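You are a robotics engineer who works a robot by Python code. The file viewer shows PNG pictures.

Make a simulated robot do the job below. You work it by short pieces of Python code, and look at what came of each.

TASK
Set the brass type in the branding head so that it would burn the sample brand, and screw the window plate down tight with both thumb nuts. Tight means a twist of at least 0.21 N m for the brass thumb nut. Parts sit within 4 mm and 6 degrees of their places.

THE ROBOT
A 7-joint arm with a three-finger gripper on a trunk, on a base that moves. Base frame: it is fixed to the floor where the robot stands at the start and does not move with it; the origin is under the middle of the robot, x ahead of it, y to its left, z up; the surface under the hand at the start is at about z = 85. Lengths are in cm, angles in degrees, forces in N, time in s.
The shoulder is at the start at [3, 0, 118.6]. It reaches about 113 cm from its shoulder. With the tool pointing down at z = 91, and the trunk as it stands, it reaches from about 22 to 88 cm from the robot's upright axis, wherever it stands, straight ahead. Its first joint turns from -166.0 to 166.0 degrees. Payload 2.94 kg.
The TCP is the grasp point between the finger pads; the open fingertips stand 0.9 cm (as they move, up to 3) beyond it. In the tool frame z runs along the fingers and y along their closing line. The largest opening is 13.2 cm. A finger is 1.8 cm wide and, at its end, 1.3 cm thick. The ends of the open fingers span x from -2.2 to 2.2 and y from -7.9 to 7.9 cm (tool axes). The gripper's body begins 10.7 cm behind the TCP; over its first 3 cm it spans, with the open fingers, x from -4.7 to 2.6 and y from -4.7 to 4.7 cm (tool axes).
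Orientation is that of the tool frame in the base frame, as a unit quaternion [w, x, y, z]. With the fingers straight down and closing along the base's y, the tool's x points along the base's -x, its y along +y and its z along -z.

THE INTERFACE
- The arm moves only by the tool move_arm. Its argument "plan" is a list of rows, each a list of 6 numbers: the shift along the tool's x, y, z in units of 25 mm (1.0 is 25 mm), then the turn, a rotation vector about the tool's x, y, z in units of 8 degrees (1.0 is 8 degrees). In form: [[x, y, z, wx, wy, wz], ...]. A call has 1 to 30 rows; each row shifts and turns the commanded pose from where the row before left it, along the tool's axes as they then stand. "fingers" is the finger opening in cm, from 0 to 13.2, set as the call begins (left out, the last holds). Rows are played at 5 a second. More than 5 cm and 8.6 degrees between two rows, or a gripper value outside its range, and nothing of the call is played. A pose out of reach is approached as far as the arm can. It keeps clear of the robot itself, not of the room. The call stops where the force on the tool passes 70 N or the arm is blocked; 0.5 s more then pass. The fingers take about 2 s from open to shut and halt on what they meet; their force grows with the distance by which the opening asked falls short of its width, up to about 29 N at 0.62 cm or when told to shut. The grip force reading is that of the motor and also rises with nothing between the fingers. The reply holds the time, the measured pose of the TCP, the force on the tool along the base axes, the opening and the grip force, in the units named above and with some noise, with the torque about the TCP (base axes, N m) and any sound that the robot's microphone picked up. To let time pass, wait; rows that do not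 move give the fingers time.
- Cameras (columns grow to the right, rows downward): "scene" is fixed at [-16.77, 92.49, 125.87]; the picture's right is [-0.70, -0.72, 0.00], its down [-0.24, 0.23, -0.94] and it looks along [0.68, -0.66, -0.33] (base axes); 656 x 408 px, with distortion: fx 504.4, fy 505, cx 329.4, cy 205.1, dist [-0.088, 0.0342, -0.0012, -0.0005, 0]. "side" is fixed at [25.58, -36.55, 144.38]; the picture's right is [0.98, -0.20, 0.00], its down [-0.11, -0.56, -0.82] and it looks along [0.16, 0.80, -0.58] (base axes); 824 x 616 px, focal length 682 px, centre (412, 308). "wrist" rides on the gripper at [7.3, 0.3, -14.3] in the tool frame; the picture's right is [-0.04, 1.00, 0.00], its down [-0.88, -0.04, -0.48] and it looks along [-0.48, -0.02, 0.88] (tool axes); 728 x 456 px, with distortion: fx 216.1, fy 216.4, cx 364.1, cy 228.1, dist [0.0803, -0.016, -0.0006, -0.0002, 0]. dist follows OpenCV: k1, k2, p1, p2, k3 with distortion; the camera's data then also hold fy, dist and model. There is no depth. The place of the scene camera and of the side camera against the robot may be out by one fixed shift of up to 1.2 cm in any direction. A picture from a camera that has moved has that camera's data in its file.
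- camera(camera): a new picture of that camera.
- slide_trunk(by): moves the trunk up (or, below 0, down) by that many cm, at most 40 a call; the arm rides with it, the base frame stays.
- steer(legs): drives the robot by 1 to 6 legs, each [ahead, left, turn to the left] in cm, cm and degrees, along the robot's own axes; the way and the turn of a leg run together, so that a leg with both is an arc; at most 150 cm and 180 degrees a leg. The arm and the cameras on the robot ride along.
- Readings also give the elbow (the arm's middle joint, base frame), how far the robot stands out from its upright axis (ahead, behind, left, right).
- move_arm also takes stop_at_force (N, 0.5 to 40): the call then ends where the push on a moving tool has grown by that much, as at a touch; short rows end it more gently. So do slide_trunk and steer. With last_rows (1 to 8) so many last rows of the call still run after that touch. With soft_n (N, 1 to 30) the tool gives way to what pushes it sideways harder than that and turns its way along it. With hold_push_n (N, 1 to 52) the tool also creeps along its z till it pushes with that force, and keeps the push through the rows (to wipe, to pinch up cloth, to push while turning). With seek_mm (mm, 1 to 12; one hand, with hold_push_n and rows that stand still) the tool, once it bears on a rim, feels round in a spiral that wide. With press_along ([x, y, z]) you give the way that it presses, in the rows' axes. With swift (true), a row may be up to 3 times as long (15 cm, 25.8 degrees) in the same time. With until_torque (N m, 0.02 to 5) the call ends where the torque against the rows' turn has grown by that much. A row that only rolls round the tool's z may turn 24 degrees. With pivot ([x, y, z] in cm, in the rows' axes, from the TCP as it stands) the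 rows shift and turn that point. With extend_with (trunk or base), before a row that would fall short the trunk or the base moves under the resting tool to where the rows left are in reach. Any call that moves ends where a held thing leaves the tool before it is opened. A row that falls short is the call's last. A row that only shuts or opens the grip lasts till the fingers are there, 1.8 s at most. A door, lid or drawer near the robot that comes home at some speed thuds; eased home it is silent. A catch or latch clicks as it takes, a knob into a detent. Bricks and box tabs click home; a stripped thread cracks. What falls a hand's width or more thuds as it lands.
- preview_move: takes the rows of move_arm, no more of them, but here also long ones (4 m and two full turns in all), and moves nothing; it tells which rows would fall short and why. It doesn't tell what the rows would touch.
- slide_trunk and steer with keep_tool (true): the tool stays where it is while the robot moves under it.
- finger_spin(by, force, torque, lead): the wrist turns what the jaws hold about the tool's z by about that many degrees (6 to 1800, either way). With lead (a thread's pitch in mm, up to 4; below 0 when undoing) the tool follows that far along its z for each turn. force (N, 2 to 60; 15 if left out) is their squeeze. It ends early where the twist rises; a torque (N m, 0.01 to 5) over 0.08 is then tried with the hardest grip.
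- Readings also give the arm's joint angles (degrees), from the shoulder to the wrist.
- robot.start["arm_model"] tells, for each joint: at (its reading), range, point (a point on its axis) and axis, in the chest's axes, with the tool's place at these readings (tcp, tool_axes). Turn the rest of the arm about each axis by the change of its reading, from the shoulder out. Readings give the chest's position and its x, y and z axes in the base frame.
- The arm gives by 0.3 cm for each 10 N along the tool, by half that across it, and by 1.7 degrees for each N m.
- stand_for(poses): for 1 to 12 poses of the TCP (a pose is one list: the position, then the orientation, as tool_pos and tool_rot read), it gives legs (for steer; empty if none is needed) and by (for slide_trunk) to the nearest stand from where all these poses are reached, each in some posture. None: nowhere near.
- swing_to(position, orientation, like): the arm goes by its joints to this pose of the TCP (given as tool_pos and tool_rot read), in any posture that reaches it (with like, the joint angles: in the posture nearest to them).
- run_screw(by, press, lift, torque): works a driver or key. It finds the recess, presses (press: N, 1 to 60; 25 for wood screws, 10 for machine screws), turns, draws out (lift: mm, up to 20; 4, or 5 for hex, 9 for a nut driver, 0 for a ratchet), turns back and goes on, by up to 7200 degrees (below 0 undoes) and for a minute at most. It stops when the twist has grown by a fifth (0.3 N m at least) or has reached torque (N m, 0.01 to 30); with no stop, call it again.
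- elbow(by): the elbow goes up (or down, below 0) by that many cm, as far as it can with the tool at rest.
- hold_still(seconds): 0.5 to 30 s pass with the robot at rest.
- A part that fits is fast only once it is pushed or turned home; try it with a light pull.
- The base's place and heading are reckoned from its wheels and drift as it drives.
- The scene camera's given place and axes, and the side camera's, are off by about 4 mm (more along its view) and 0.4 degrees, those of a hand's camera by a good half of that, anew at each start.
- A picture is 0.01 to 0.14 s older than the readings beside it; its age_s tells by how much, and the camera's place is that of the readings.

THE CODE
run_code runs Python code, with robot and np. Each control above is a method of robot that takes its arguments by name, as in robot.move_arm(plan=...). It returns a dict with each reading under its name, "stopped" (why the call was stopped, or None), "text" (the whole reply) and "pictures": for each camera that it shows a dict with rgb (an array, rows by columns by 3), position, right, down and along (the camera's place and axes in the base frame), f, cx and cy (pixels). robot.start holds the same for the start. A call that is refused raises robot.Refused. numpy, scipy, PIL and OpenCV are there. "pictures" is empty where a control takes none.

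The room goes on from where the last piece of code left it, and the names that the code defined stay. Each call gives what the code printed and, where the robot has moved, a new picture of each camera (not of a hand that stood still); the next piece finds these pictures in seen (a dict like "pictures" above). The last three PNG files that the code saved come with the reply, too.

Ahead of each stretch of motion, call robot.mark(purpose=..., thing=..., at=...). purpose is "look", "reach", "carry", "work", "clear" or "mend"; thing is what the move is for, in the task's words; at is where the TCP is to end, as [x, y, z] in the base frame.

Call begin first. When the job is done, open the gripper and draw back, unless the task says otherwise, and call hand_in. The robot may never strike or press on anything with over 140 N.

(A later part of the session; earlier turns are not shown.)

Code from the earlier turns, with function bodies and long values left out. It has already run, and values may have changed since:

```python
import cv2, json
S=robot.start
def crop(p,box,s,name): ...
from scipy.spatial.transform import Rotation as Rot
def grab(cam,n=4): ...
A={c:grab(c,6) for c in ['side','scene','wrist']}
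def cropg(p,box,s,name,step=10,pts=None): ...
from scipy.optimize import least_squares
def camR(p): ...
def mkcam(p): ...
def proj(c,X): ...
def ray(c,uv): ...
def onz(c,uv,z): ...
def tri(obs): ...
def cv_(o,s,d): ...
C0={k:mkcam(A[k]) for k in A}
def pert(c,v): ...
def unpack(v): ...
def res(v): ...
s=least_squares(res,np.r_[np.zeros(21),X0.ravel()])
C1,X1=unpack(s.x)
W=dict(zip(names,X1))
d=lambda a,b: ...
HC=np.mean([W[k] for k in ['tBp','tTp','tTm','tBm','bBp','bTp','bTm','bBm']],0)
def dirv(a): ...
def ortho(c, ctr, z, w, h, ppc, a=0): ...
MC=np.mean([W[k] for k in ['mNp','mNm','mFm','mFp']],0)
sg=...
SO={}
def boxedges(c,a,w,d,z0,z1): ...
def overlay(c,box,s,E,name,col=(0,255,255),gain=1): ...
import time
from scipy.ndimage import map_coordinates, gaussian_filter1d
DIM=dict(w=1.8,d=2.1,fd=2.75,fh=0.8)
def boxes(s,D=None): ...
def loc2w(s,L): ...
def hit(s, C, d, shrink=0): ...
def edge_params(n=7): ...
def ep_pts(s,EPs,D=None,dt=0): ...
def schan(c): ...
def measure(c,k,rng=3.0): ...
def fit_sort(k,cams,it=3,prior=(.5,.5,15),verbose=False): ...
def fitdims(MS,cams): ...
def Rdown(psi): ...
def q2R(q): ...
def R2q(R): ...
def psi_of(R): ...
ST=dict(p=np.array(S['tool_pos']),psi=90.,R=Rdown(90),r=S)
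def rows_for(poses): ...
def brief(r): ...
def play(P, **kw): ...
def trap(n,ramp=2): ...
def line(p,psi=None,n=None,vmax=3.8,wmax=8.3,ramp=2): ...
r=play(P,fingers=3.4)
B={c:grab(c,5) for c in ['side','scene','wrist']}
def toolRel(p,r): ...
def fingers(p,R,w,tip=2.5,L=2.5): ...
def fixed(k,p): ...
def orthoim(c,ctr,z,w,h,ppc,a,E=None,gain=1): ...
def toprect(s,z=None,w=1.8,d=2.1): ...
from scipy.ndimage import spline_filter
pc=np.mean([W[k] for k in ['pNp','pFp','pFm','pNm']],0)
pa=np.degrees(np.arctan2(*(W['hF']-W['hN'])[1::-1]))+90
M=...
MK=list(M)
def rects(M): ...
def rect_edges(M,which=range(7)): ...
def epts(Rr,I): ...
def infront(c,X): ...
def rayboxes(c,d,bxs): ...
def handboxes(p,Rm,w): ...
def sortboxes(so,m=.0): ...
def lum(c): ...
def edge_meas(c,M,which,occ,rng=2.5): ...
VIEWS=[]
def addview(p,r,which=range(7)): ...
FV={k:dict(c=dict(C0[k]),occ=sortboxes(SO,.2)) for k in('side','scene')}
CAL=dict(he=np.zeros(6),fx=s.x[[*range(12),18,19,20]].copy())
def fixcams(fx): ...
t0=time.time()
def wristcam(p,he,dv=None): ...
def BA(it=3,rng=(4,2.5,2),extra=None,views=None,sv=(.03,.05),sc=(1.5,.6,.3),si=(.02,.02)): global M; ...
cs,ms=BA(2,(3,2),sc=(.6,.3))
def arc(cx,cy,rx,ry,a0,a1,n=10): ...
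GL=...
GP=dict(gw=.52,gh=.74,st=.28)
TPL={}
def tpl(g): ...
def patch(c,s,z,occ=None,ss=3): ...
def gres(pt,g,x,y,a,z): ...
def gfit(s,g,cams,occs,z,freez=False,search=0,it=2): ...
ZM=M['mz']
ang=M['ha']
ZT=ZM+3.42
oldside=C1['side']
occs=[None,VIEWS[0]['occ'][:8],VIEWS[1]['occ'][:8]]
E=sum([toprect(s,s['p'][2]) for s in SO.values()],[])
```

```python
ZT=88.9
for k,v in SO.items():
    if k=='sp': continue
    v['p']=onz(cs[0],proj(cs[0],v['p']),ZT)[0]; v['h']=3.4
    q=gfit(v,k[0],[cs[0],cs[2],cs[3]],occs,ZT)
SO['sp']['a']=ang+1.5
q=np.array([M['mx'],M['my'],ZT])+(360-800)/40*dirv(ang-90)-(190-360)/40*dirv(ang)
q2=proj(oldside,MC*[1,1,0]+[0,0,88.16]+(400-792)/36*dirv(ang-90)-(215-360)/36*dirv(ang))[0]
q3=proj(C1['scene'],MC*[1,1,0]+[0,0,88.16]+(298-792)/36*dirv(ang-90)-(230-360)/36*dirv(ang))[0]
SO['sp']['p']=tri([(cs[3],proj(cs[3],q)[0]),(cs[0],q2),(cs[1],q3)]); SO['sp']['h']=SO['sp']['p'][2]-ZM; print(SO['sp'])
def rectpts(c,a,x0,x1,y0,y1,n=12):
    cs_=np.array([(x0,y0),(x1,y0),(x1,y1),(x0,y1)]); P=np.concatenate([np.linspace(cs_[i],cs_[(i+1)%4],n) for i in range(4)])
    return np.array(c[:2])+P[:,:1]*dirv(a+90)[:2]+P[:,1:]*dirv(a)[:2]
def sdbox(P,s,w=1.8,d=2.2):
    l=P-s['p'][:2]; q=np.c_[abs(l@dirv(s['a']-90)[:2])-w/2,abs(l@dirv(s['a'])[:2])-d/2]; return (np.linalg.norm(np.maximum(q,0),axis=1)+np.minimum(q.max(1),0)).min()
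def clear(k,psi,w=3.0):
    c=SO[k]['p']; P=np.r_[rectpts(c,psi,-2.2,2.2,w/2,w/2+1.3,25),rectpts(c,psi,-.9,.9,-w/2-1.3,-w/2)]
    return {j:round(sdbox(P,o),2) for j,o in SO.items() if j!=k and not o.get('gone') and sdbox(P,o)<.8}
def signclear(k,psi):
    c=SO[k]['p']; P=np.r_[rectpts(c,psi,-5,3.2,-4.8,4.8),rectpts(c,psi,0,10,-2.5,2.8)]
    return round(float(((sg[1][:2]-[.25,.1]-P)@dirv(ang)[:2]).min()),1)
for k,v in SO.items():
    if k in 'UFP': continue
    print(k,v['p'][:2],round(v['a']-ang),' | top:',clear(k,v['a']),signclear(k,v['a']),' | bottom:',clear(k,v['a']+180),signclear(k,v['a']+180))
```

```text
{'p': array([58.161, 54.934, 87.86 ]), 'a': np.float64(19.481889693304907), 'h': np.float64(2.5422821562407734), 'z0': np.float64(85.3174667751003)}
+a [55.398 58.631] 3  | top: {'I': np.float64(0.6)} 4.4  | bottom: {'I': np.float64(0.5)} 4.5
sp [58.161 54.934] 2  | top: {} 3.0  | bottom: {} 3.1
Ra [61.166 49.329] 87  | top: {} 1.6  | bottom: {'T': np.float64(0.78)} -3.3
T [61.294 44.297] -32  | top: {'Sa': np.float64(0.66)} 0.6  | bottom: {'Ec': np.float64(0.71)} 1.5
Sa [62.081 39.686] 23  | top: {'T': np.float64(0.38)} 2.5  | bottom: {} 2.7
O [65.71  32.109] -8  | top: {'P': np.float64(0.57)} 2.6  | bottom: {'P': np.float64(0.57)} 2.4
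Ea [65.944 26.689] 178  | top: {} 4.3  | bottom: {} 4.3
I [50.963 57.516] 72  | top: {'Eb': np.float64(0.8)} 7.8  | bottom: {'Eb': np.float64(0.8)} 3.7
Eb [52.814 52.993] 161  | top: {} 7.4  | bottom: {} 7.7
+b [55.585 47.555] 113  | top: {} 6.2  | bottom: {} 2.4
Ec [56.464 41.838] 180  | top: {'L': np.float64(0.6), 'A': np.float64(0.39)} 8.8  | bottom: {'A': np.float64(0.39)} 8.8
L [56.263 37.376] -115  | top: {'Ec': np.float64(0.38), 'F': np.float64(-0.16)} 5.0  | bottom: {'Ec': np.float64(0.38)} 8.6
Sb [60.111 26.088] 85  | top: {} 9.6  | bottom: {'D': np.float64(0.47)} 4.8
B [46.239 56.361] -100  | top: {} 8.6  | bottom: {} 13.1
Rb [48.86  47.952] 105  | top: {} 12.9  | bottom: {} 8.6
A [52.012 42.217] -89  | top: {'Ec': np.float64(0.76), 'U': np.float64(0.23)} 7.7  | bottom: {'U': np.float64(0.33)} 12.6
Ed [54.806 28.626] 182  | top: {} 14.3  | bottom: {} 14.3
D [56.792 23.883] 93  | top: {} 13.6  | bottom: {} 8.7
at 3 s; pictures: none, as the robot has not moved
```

```python
CAMT=np.array([7.33,.31,-14.35]); CAMR=None
Rs=[toolRel(A['wrist'],S)[1],toolRel(B['wrist'],r)[1]]; U_,_,V_=np.linalg.svd(sum(Rs)); CAMR=U_@V_
def tcp_from_cam(p):
    c=mkcam(p); R=c['R'].T@CAMR; return c['C']-R@CAMT,R
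p_,R_=tcp_from_cam(B['wrist']); print(p_,np.degrees(Rot.from_matrix(R_@ST['R'].T).as_rotvec()),ST['p'])
def fixed(k,p): c=dict(fixcams(CAL['fx'])[k]); c.pop('s',None); c.pop('L',None); c['rgb']=p['rgb']; return c
E=fingers(p_,R_,3.4,3.0)
overlay(fixed('side',B['side']),(525,290,610,365),12,E,'a.png',gain=1.5)
overlay(fixed('scene',B['scene']),(285,170,335,215),16,E,'b.png',gain=1.5)
D_=SO['D']
overlay(cs[3],(315,160,415,260),11,E+boxedges(D_['p'],D_['a'],1.8,2.2,ZM+.8,ZM+3.4)+boxedges(D_['p'],D_['a'],1.8,2.8,ZM,ZM+.8),'c.png',gain=1.4)
```

```text
[57.198 23.965 96.18 ] [ 0.083  0.114 -0.01 ] [57.244 23.898 96.   ]
at 3 s; pictures: a.png, b.png, c.png
```

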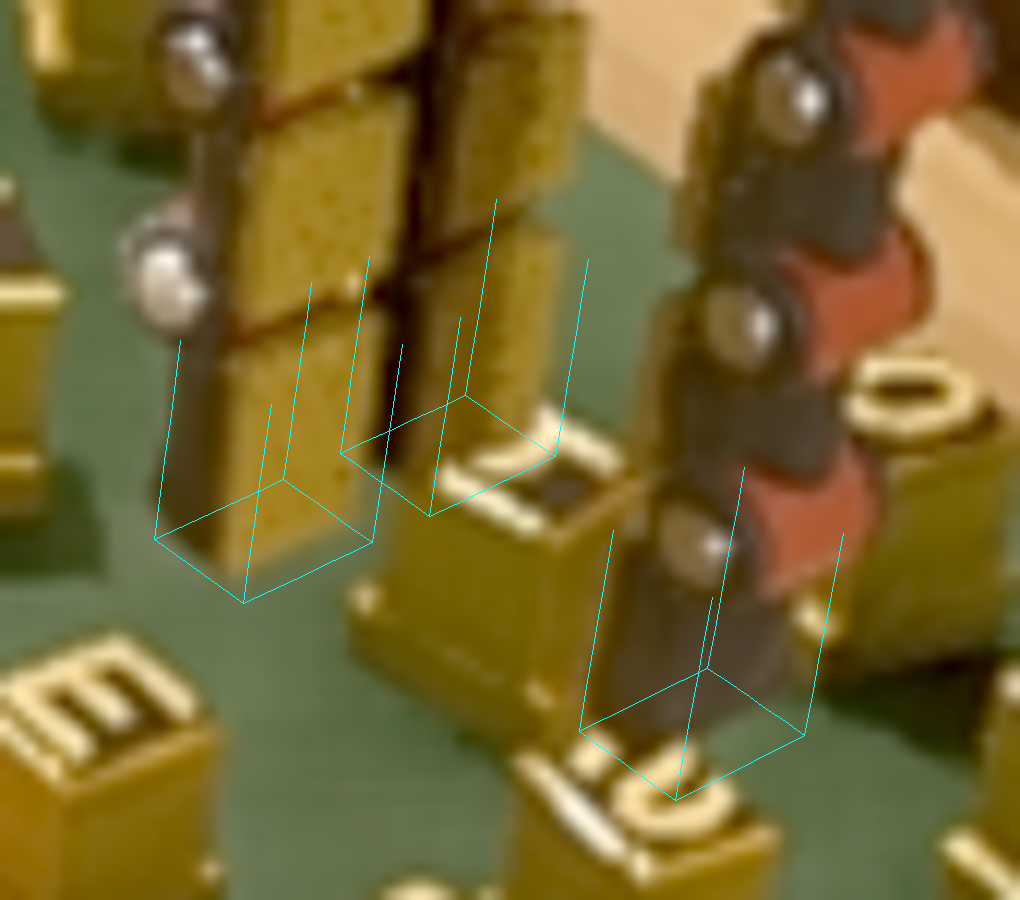

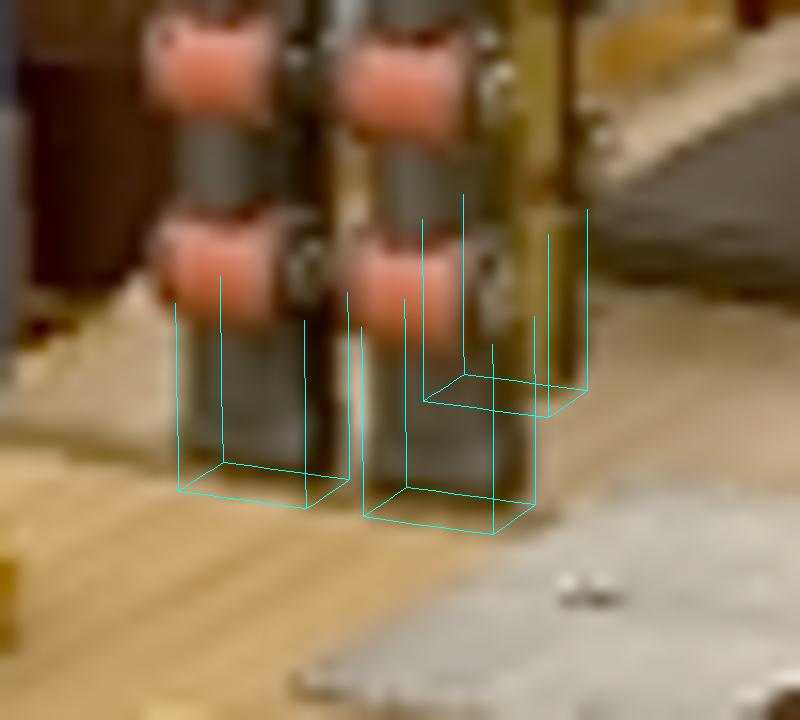

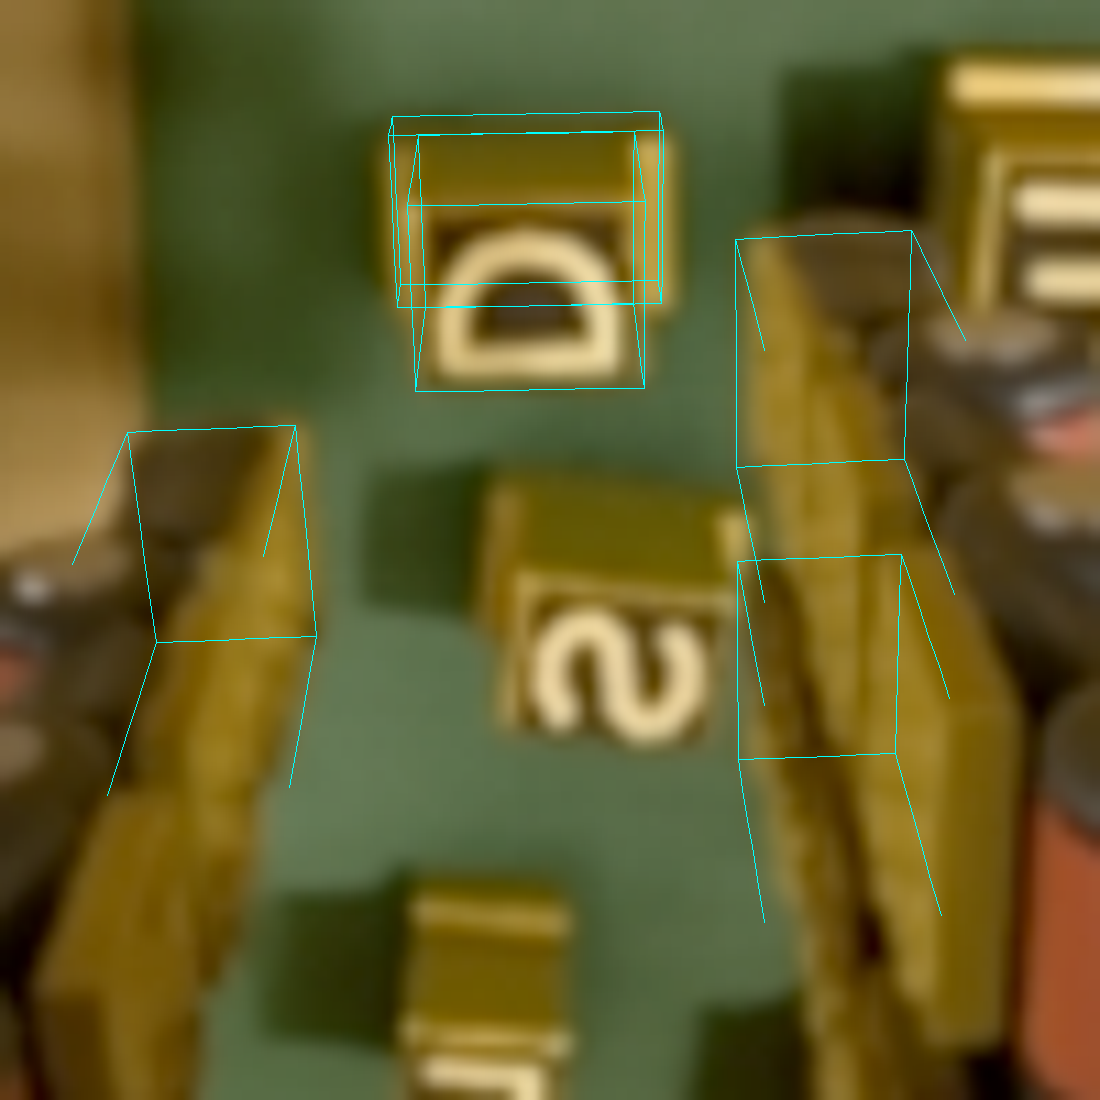

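```python
ZG=90.1
def drop(p,psi,n=5):
    # sideways part early, then straight down
    a=np.r_[ST['p'],ST['psi']]; b=np.r_[p,psi]; s_=trap(n); h=np.minimum(1,s_/.55)
    P=a+h[:,None]*(b-a); P[:,2]=a[2]+s_*(b[2]-a[2]); return P
def here(n=1): return np.tile(np.r_[ST['p'],ST['psi']],(n,1))
robot.mark(purpose='reach',thing='brass type D',at=[56.8,23.9,ZG])
r=play(drop(np.r_[SO['D']['p'][:2],ZG],SO['D']['a'],6))
p1=grab('wrist',2); print(tcp_from_cam(p1)[0]-ST['p'])
r1=r
r=play(here(),fingers=1.9)
p2=grab('wrist',3); print(tcp_from_cam(p2)[0]-ST['p'])
cropg(p1,(310,150,420,260),8,'a.png'); cropg(p2,(310,150,420,260),8,'b.png')
ps=grab('side',2); cropg(ps,(520,320,610,410),10,'c.png')
```

```text
t 5.1 pos [56.61 23.88 90.35] err [-0.182 -0.003  0.25 ] rot err [0.07  0.246 0.054] F [0.4, 0.3, -0.4] T [0.0, -0.03, 0.0] w 3.4 0.0 J7 2.2 stop None
[-0.095 -0.099  0.132]
t 6.7 pos [56.6  23.85 90.33] err [-0.192 -0.033  0.23 ] rot err [-0.043  0.225 -0.171] F [-0.9, 0.2, -0.1] T [0.01, -0.02, 0.0] w 2.22 11.3 J7 2.4 stop None
[-0.059 -0.131  0.14 ]
at 7 s; pictures: scene, wrist, side, a.png, b.png, c.png
```

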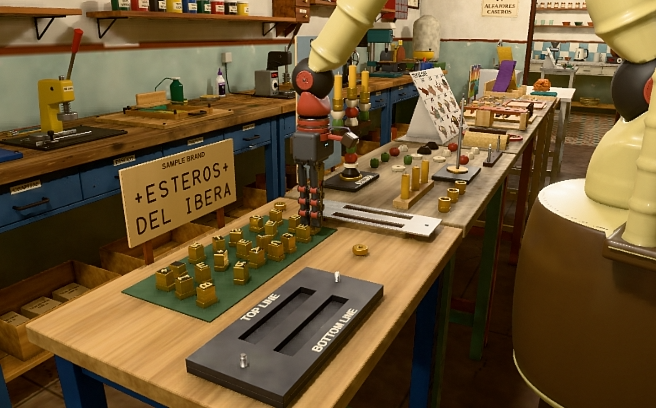

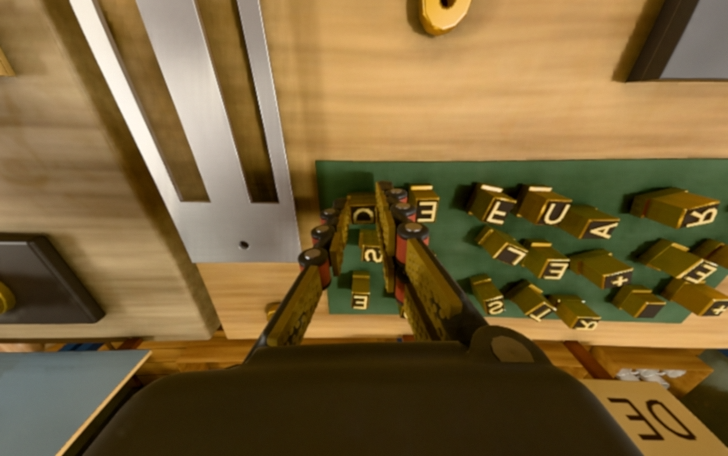

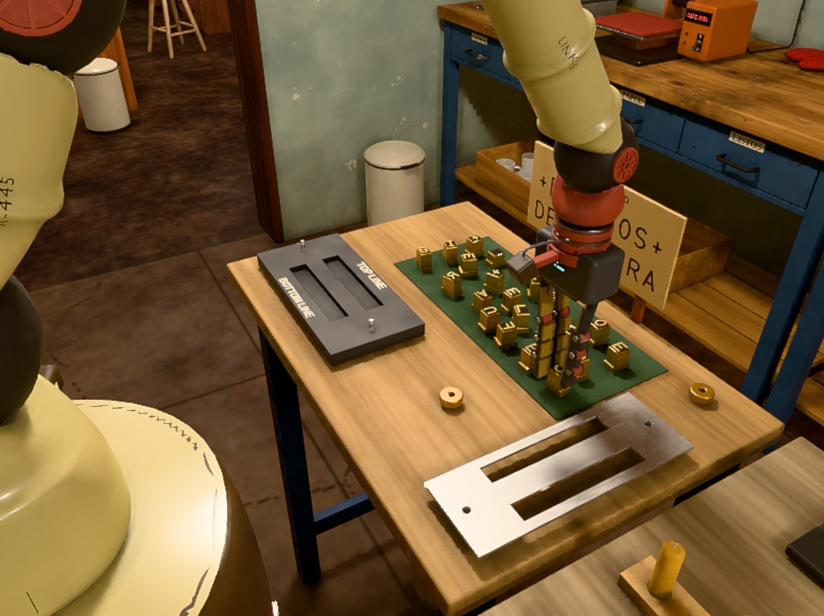

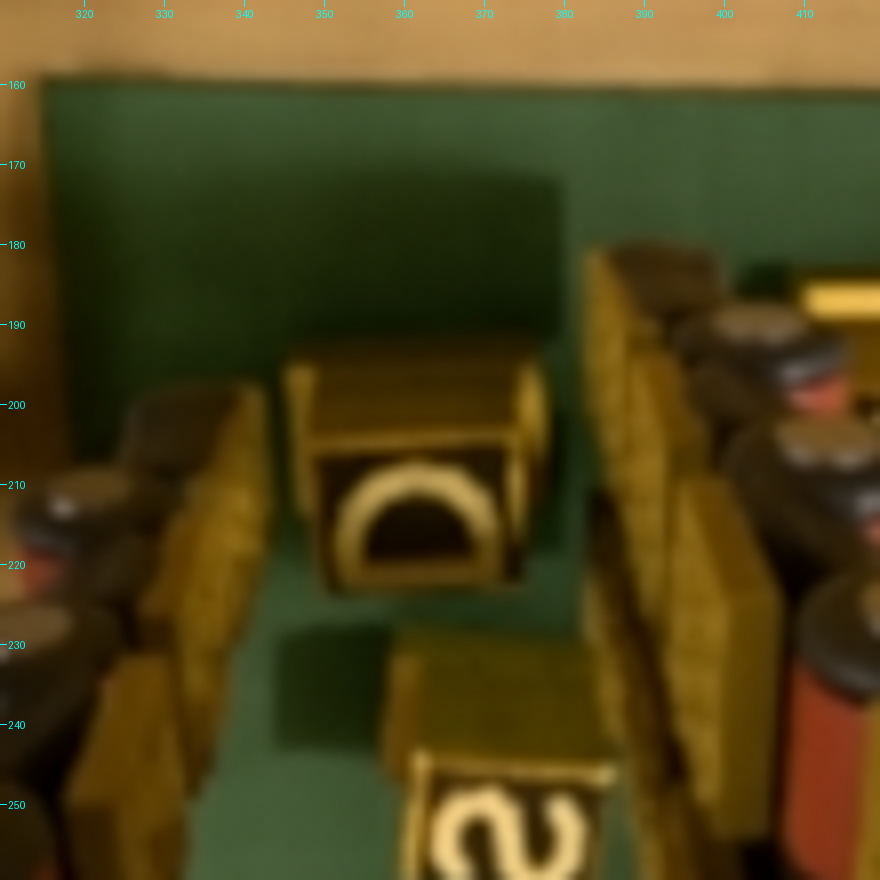

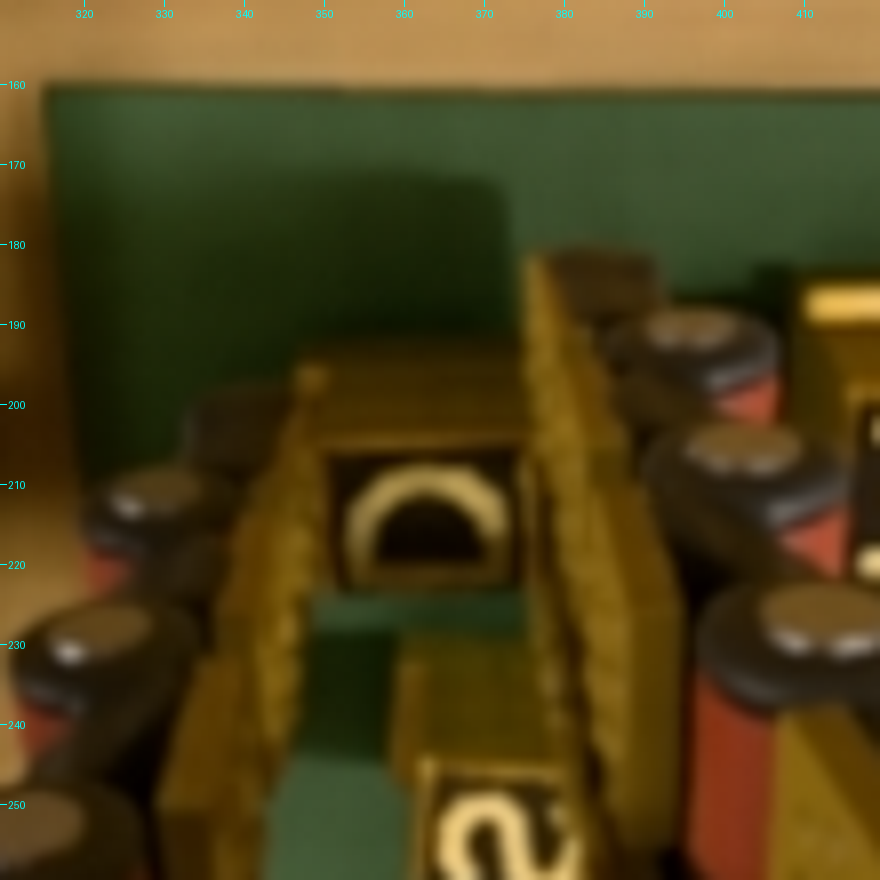

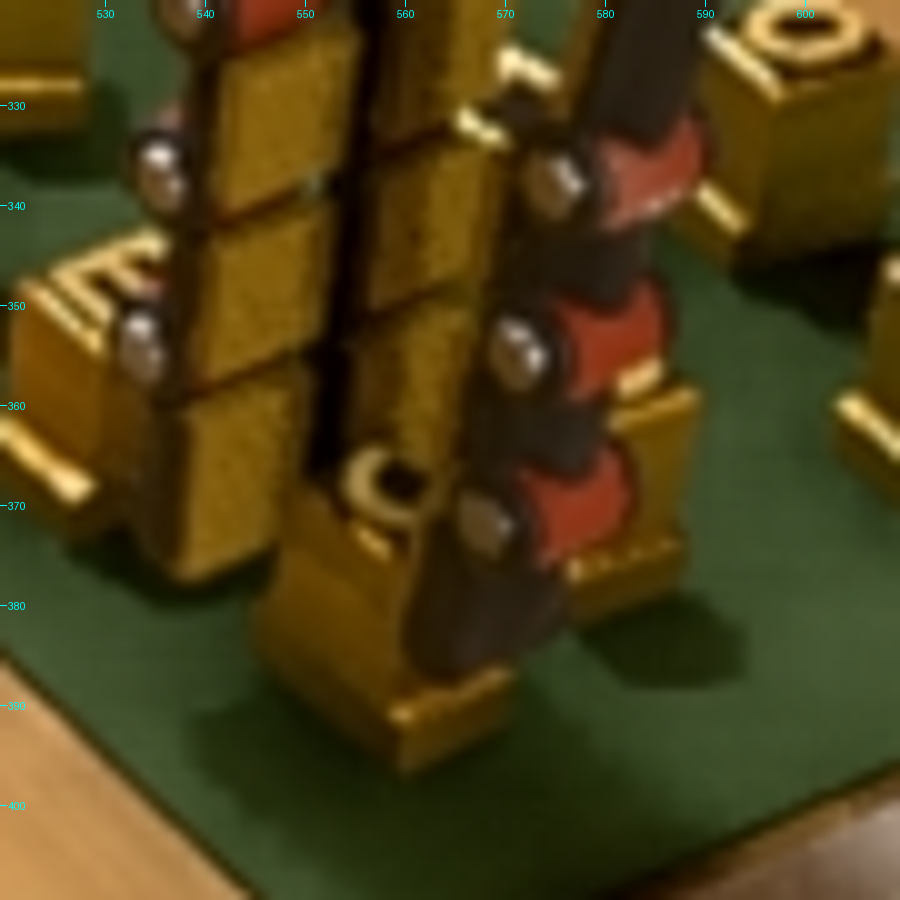

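```python
addview(p1,r1,[0,1,2,3,4,5,6])
DIM.update(d=2.25,fd=2.8)
def slotxy(line_,a,b=0): return (np.r_[M['hx'],M['hy'],0]+a*dirv(M['ha']-90)+(b+(M['sp']/2 if line_=='T' else -M['sp']/2))*dirv(M['ha']))[:2]
def toab(p,line_=None):
    l=np.r_[p[0]-M['hx'],p[1]-M['hy'],0]; return np.array([l@dirv(M['ha']-90),l@dirv(M['ha'])-({'T':1,'B':-1,None:0}[line_])*M['sp']/2])
def transfer(p,psi,zc,nu=4,nd=4,lead=2,tail=2,vmax=4.0,wmax=8.4,nmin=5):
    a=np.r_[ST['p'],ST['psi']]; b=np.r_[p,psi]; nh=nmin
    while np.diff(np.r_[0,trap(nh)]).max()*max(np.linalg.norm((b-a)[:2])/vmax,abs(b[3]-a[3])/wmax)>1: nh+=1
    N=lead+nh+tail; h=np.r_[np.zeros(lead),trap(nh),np.ones(tail)]
    P=a+h[:,None]*(b-a); up=np.r_[trap(nu),np.ones(N-nu)]; dn=np.r_[np.zeros(N-nd),trap(nd)]
    P[:,2]=a[2]+up*(zc-a[2])+dn*(b[2]-zc); return P
def boxpts(lo,hi,n=5):
    g=np.stack(np.meshgrid(*[np.linspace(l,h,n) for l,h in zip(lo,hi)],indexing='ij'),-1).reshape(-1,3); return g
def pathclear(P,w,held=None,skip=(),sub=4):
    pts=[boxpts((-2.2,w/2,0),(2.2,w/2+1.3,2.85),7),boxpts((-.9,-w/2-1.3,0),(.9,-w/2,2.85))]
    if held: pts.append(boxpts((-.9,-1.4,held-.8),(.9,1.4,held))); pts.append(boxpts((-.9,-1.12,held-3.4),(.9,1.12,held)))
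    pts=np.concatenate(pts); P=np.r_[[np.r_[ST['p'],ST['psi']]],P]; out={}
    obs={k:(s['p'],s['a'],.9,1.13,s['z0']+s['h']+.2) for k,s in SO.items() if k not in skip and not s.get('held')}
    for sgn in(1,-1): obs['stud%d'%sgn]=(np.r_[slotxy('T',12.65*sgn,-M['sp']/2),0],ang,.35,.35,M['hz']+1.8)
    for i in range(len(P)-1):
        for t in np.arange(1,sub+1)/sub:
            q=P[i]*(1-t)+P[i+1]*t; X=q[:3]+pts@Rdown(q[3]).T
            for k,(c,a,hw,hd,zt) in obs.items():
                if np.linalg.norm(c[:2]-q[:2])>8: continue
                l=X-np.r_[c[:2],0]; e=np.c_[abs(l@dirv(a-90))-hw,abs(l@dirv(a))-hd,X[:,2]-zt]; dd=(np.linalg.norm(np.maximum(e,0),axis=1)+np.minimum(e.max(1),0)).min()
                if dd<out.get(k,(.9,))[0]: out[k]=(round(float(dd),2),i)
    return out
SO['D'].update(gone=True,held=True)
HELD=ZG-ZM+.14
tgt=np.r_[slotxy('B',7.0),ZG+2.1+.7]
P=transfer(tgt,ang,95.5); print(len(P),pathclear(P,2.25,HELD))
print(robot.preview_move(plan=rows_for([(q[:3],Rdown(q[3])) for q in P]))['text'])
robot.mark(purpose='carry',thing='brass type D',at=[float(tgt[0]),float(tgt[1]),91.3])
r=play(P)
p3=grab('wrist',3); print(tcp_from_cam(p3)[0]-ST['p'])
cropg(p3,(270,110,460,270),7,'a.png')
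ps=grab('side',2); cropg(ps,(280,250,400,345),10,'b.png')
pc=grab('scene',2); cropg(pc,(280,240,380,320),11,'c.png')
```

```text
17 {'Sb': (0.82, 1)}
every row is in reach
t 10.4 pos [30.58 43.13 93.08] err [-0.158 -0.116  0.18 ] rot err [-0.042 -0.253 -0.163] F [-0.5, -0.7, -2.2] T [0.05, -0.01, 0.02] w 2.22 11.4 J7 129.9 stop None
[-0.176 -0.238  0.227]
at 10 s; pictures: scene, wrist, side, a.png, b.png, c.png
```

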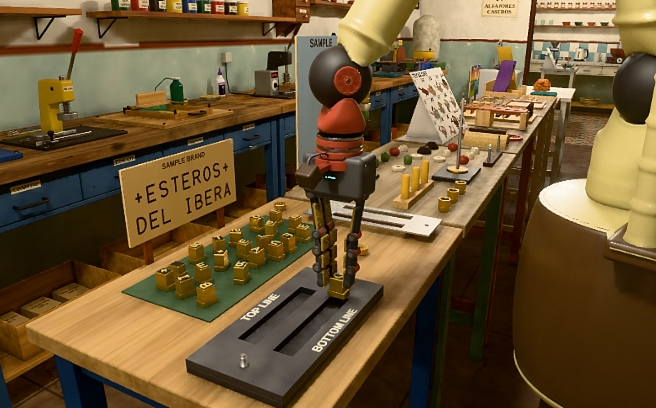

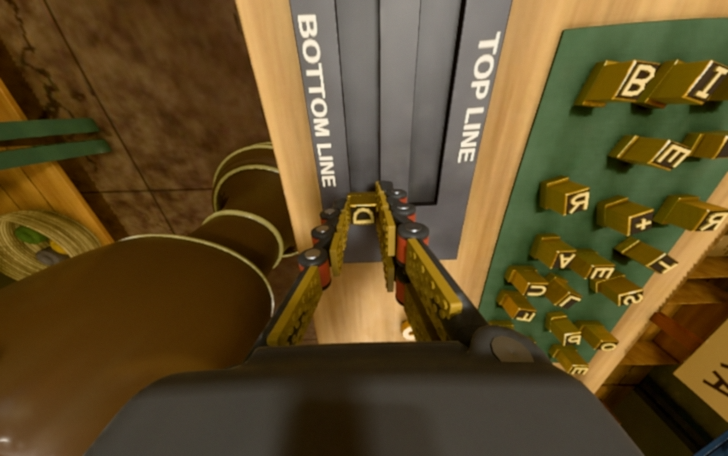

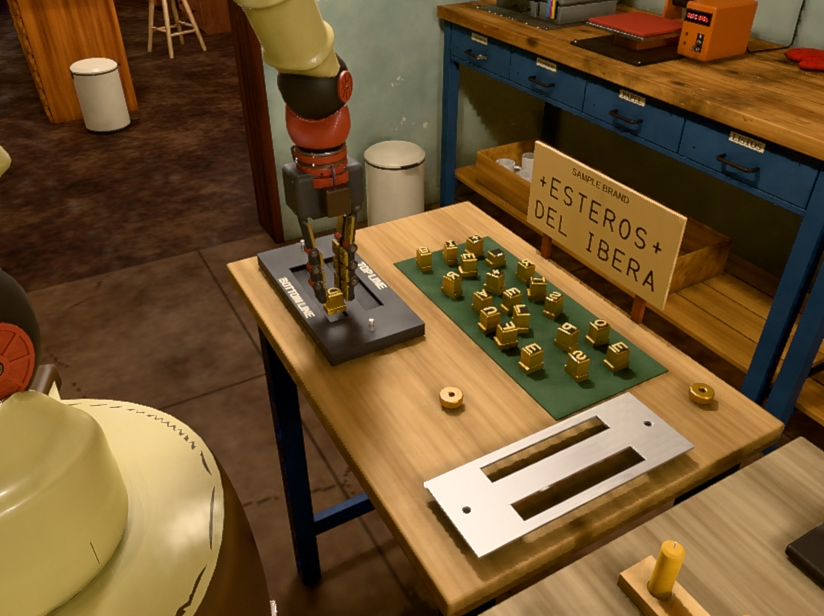

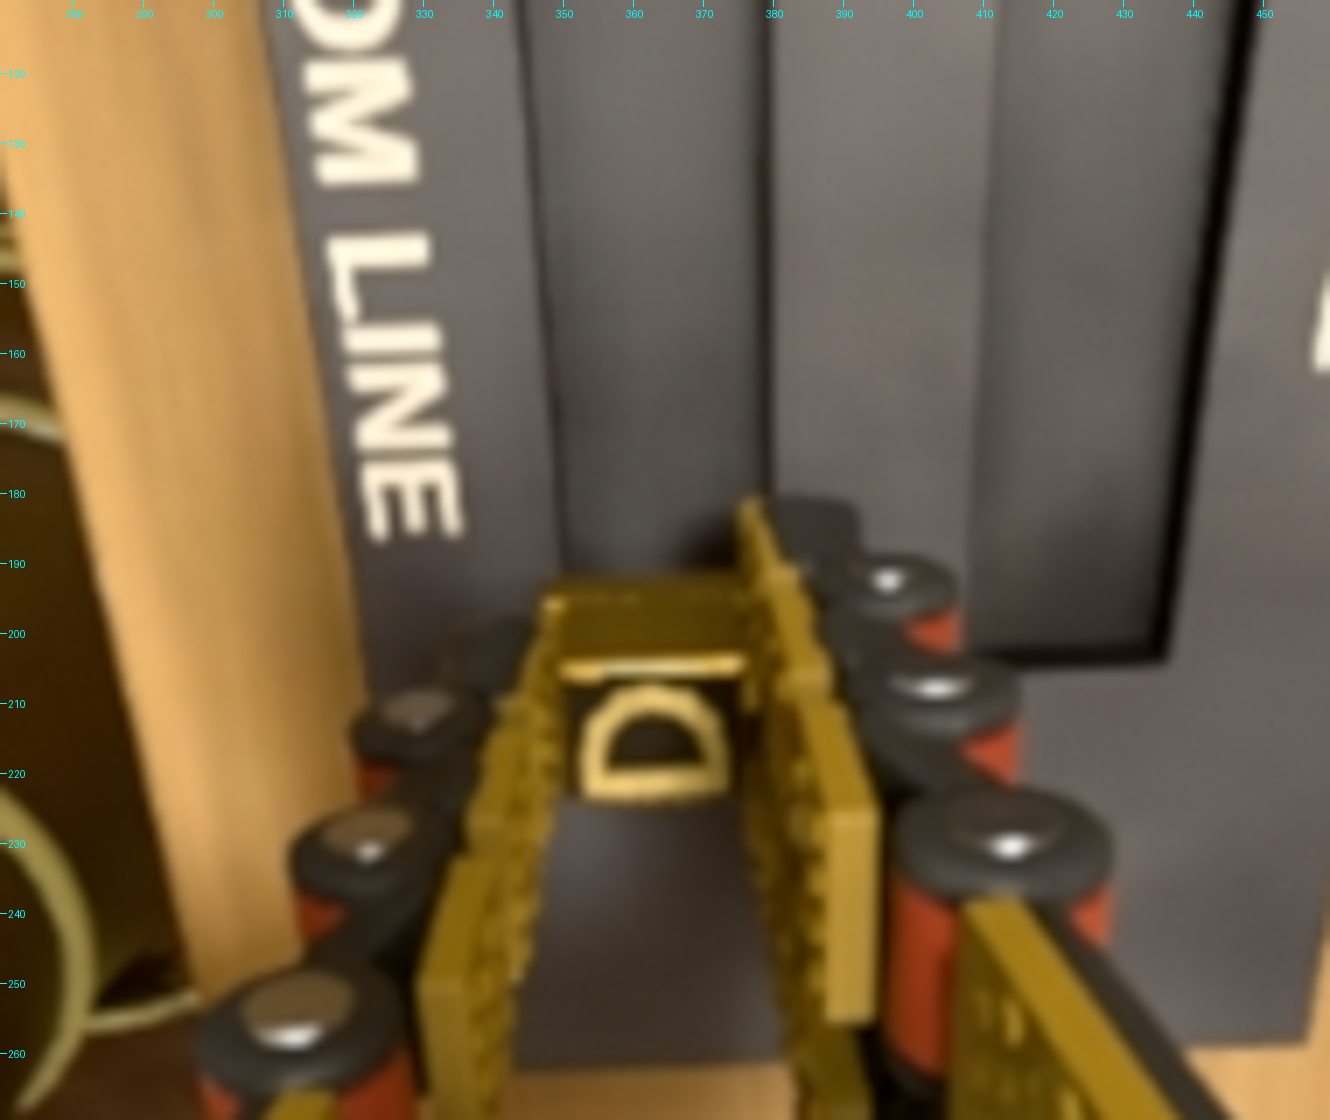

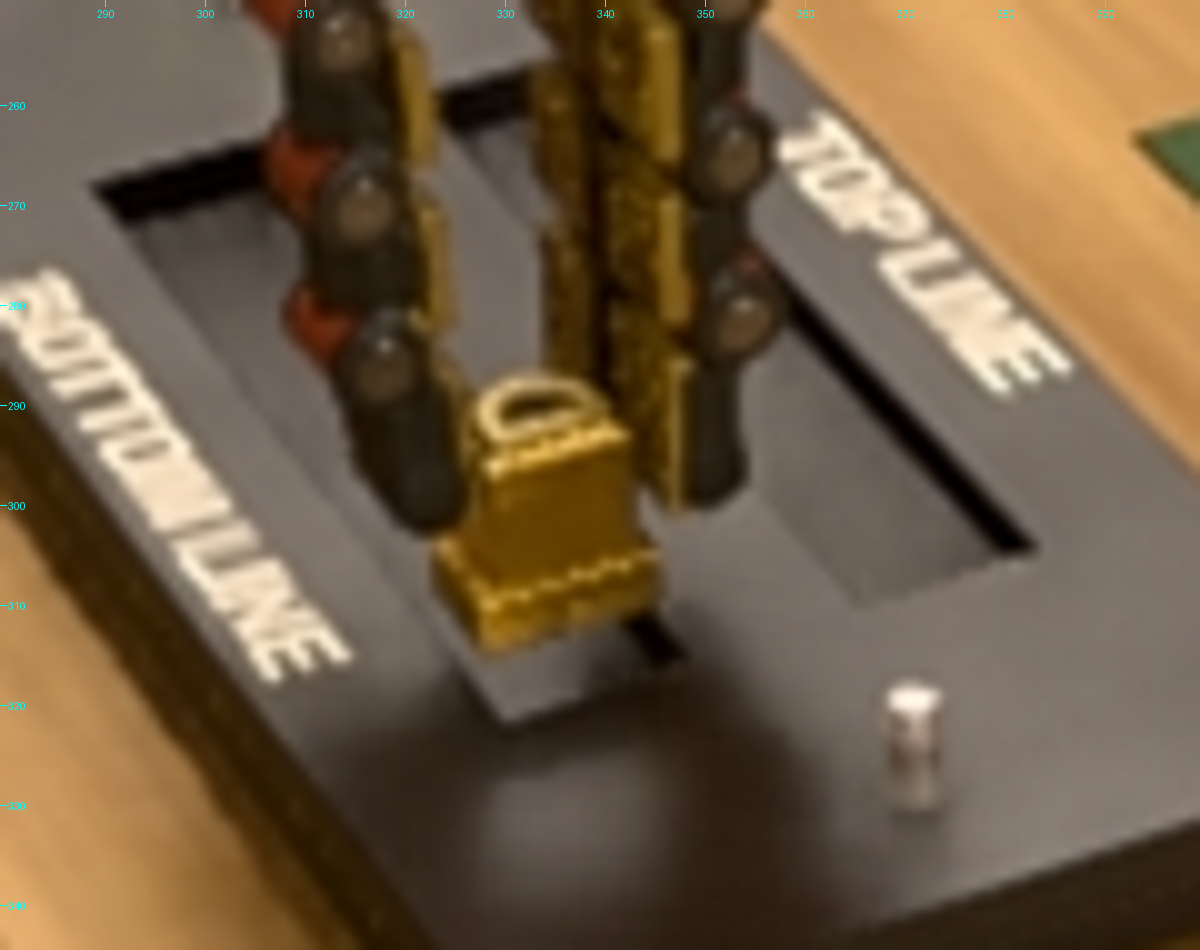

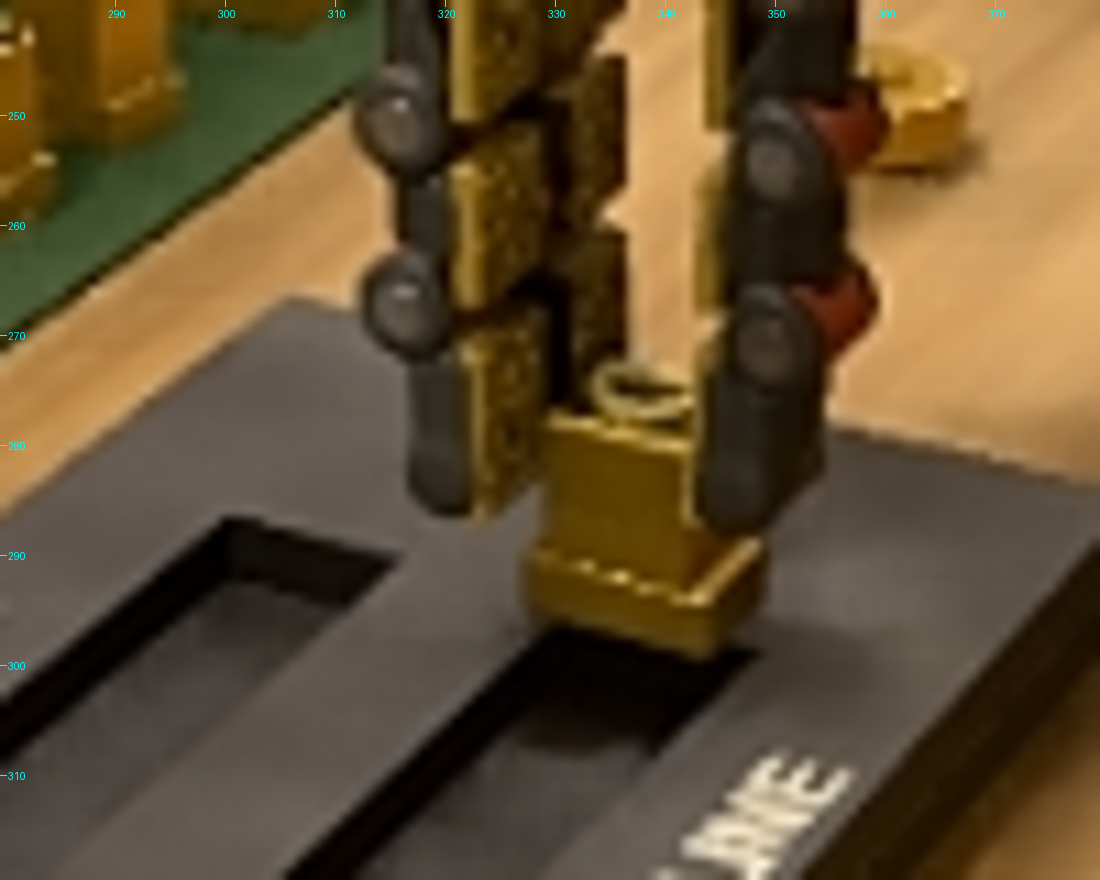

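```python
addview(p3,r,[0,1,2,3]); 
p_,R_=tcp_from_cam(p3); VIEWS[-1]['occ'].append((p_,R_,(-1.2,-1.7,1),(1.2,1.7,5.2)))
cs,ms=BA(4,(5,3,2,2),sv=(.05,.08))
c3=cs[-1]
# held sort from the glyph; its height follows from the pick
zt=p_[2]-(tcp_from_cam(p2)[0][2]-ZT)
hs=dict(p=np.r_[p_[:2],zt],a=ang,z0=zt-3.6,h=3.4); print(gfit(hs,'D',[c3],[None],zt,search=.3),hs, 'in slot',toab(hs['p'],'B'),hs['a']-M['ha'],'in hand',R_.T@(hs['p']-p_),'tcp',toab(p_,'B'),'cmd',toab(ST['p'],'B'))
E=rect_edges(M,[1,2,3])+boxedges(hs['p'],hs['a'],1.8,2.25,zt-2.8,zt-.2)+boxedges(hs['p'],hs['a'],1.8,2.8,zt-3.6,zt-2.8)
overlay(c3,(290,130,460,270),8,E[8:]+E[4:8],'a.png',gain=1.3)
overlay(fixed('side',ps),(305,275,365,330),18,E,'b.png',gain=1.3)
overlay(fixed('scene',pc),(310,262,365,312),20,E,'c.png',gain=1.3)
```

```text
cost 112.26703760263607 he [ 0.012 -0.065 -0.092  0.023 -0.015  0.074 -0.    -0.002] fx [ 0.061  0.36  -0.27   0.294  0.081 -0.001  0.026 -0.619  0.117 -0.593 -0.195 -0.193  0.196 -0.584 -0.342]
{'mx': 57.16, 'my': 41.63, 'mz': 85.21, 'ma': 18.02, 'mw': 42.25, 'mh': 19.12, 'hx': 31.19, 'hy': 50.65, 'hz': 87.32, 'ha': 17.96, 'hw': 30.12, 'hh': 14.42, 'sl': 16.55, 'sw': 2.97, 'sp': 5.57, 'px': 52.0, 'py': 10.39, 'pz': 87.08, 'pa': 108.03, 'pw': 29.18, 'ph': 10.49, 'wl': 16.6, 'ww': 2.36, 'wp': 5.61}
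[(552, 0.12, 0.03), (543, 0.11, 0.04), (425, 0.17, 0.06), (257, 0.13, 0.12), (184, 0.1, 0.01), (161, 0.09, 0.0)]
[[ 0.013 -0.024  0.048  0.104 -0.053 -0.034]
 [-0.008  0.002 -0.072 -0.077  0.    -0.063]
 [-0.007  0.015  0.071  0.049 -0.001  0.091]
 [ 0.001  0.012 -0.043  0.021  0.085 -0.006]]
[0.87] {'p': array([30.482, 43.055, 91.786]), 'a': np.float64(21.411734127624), 'z0': np.float64(88.1862482550515), 'h': 3.4} in slot [ 7.01  -0.233] 3.4515820619604796 in hand [ 0.071 -0.061  1.34 ] tcp [ 7.08  -0.171] cmd [6.907 0.07 ]
at 10 s; pictures: a.png, b.png, c.png
```

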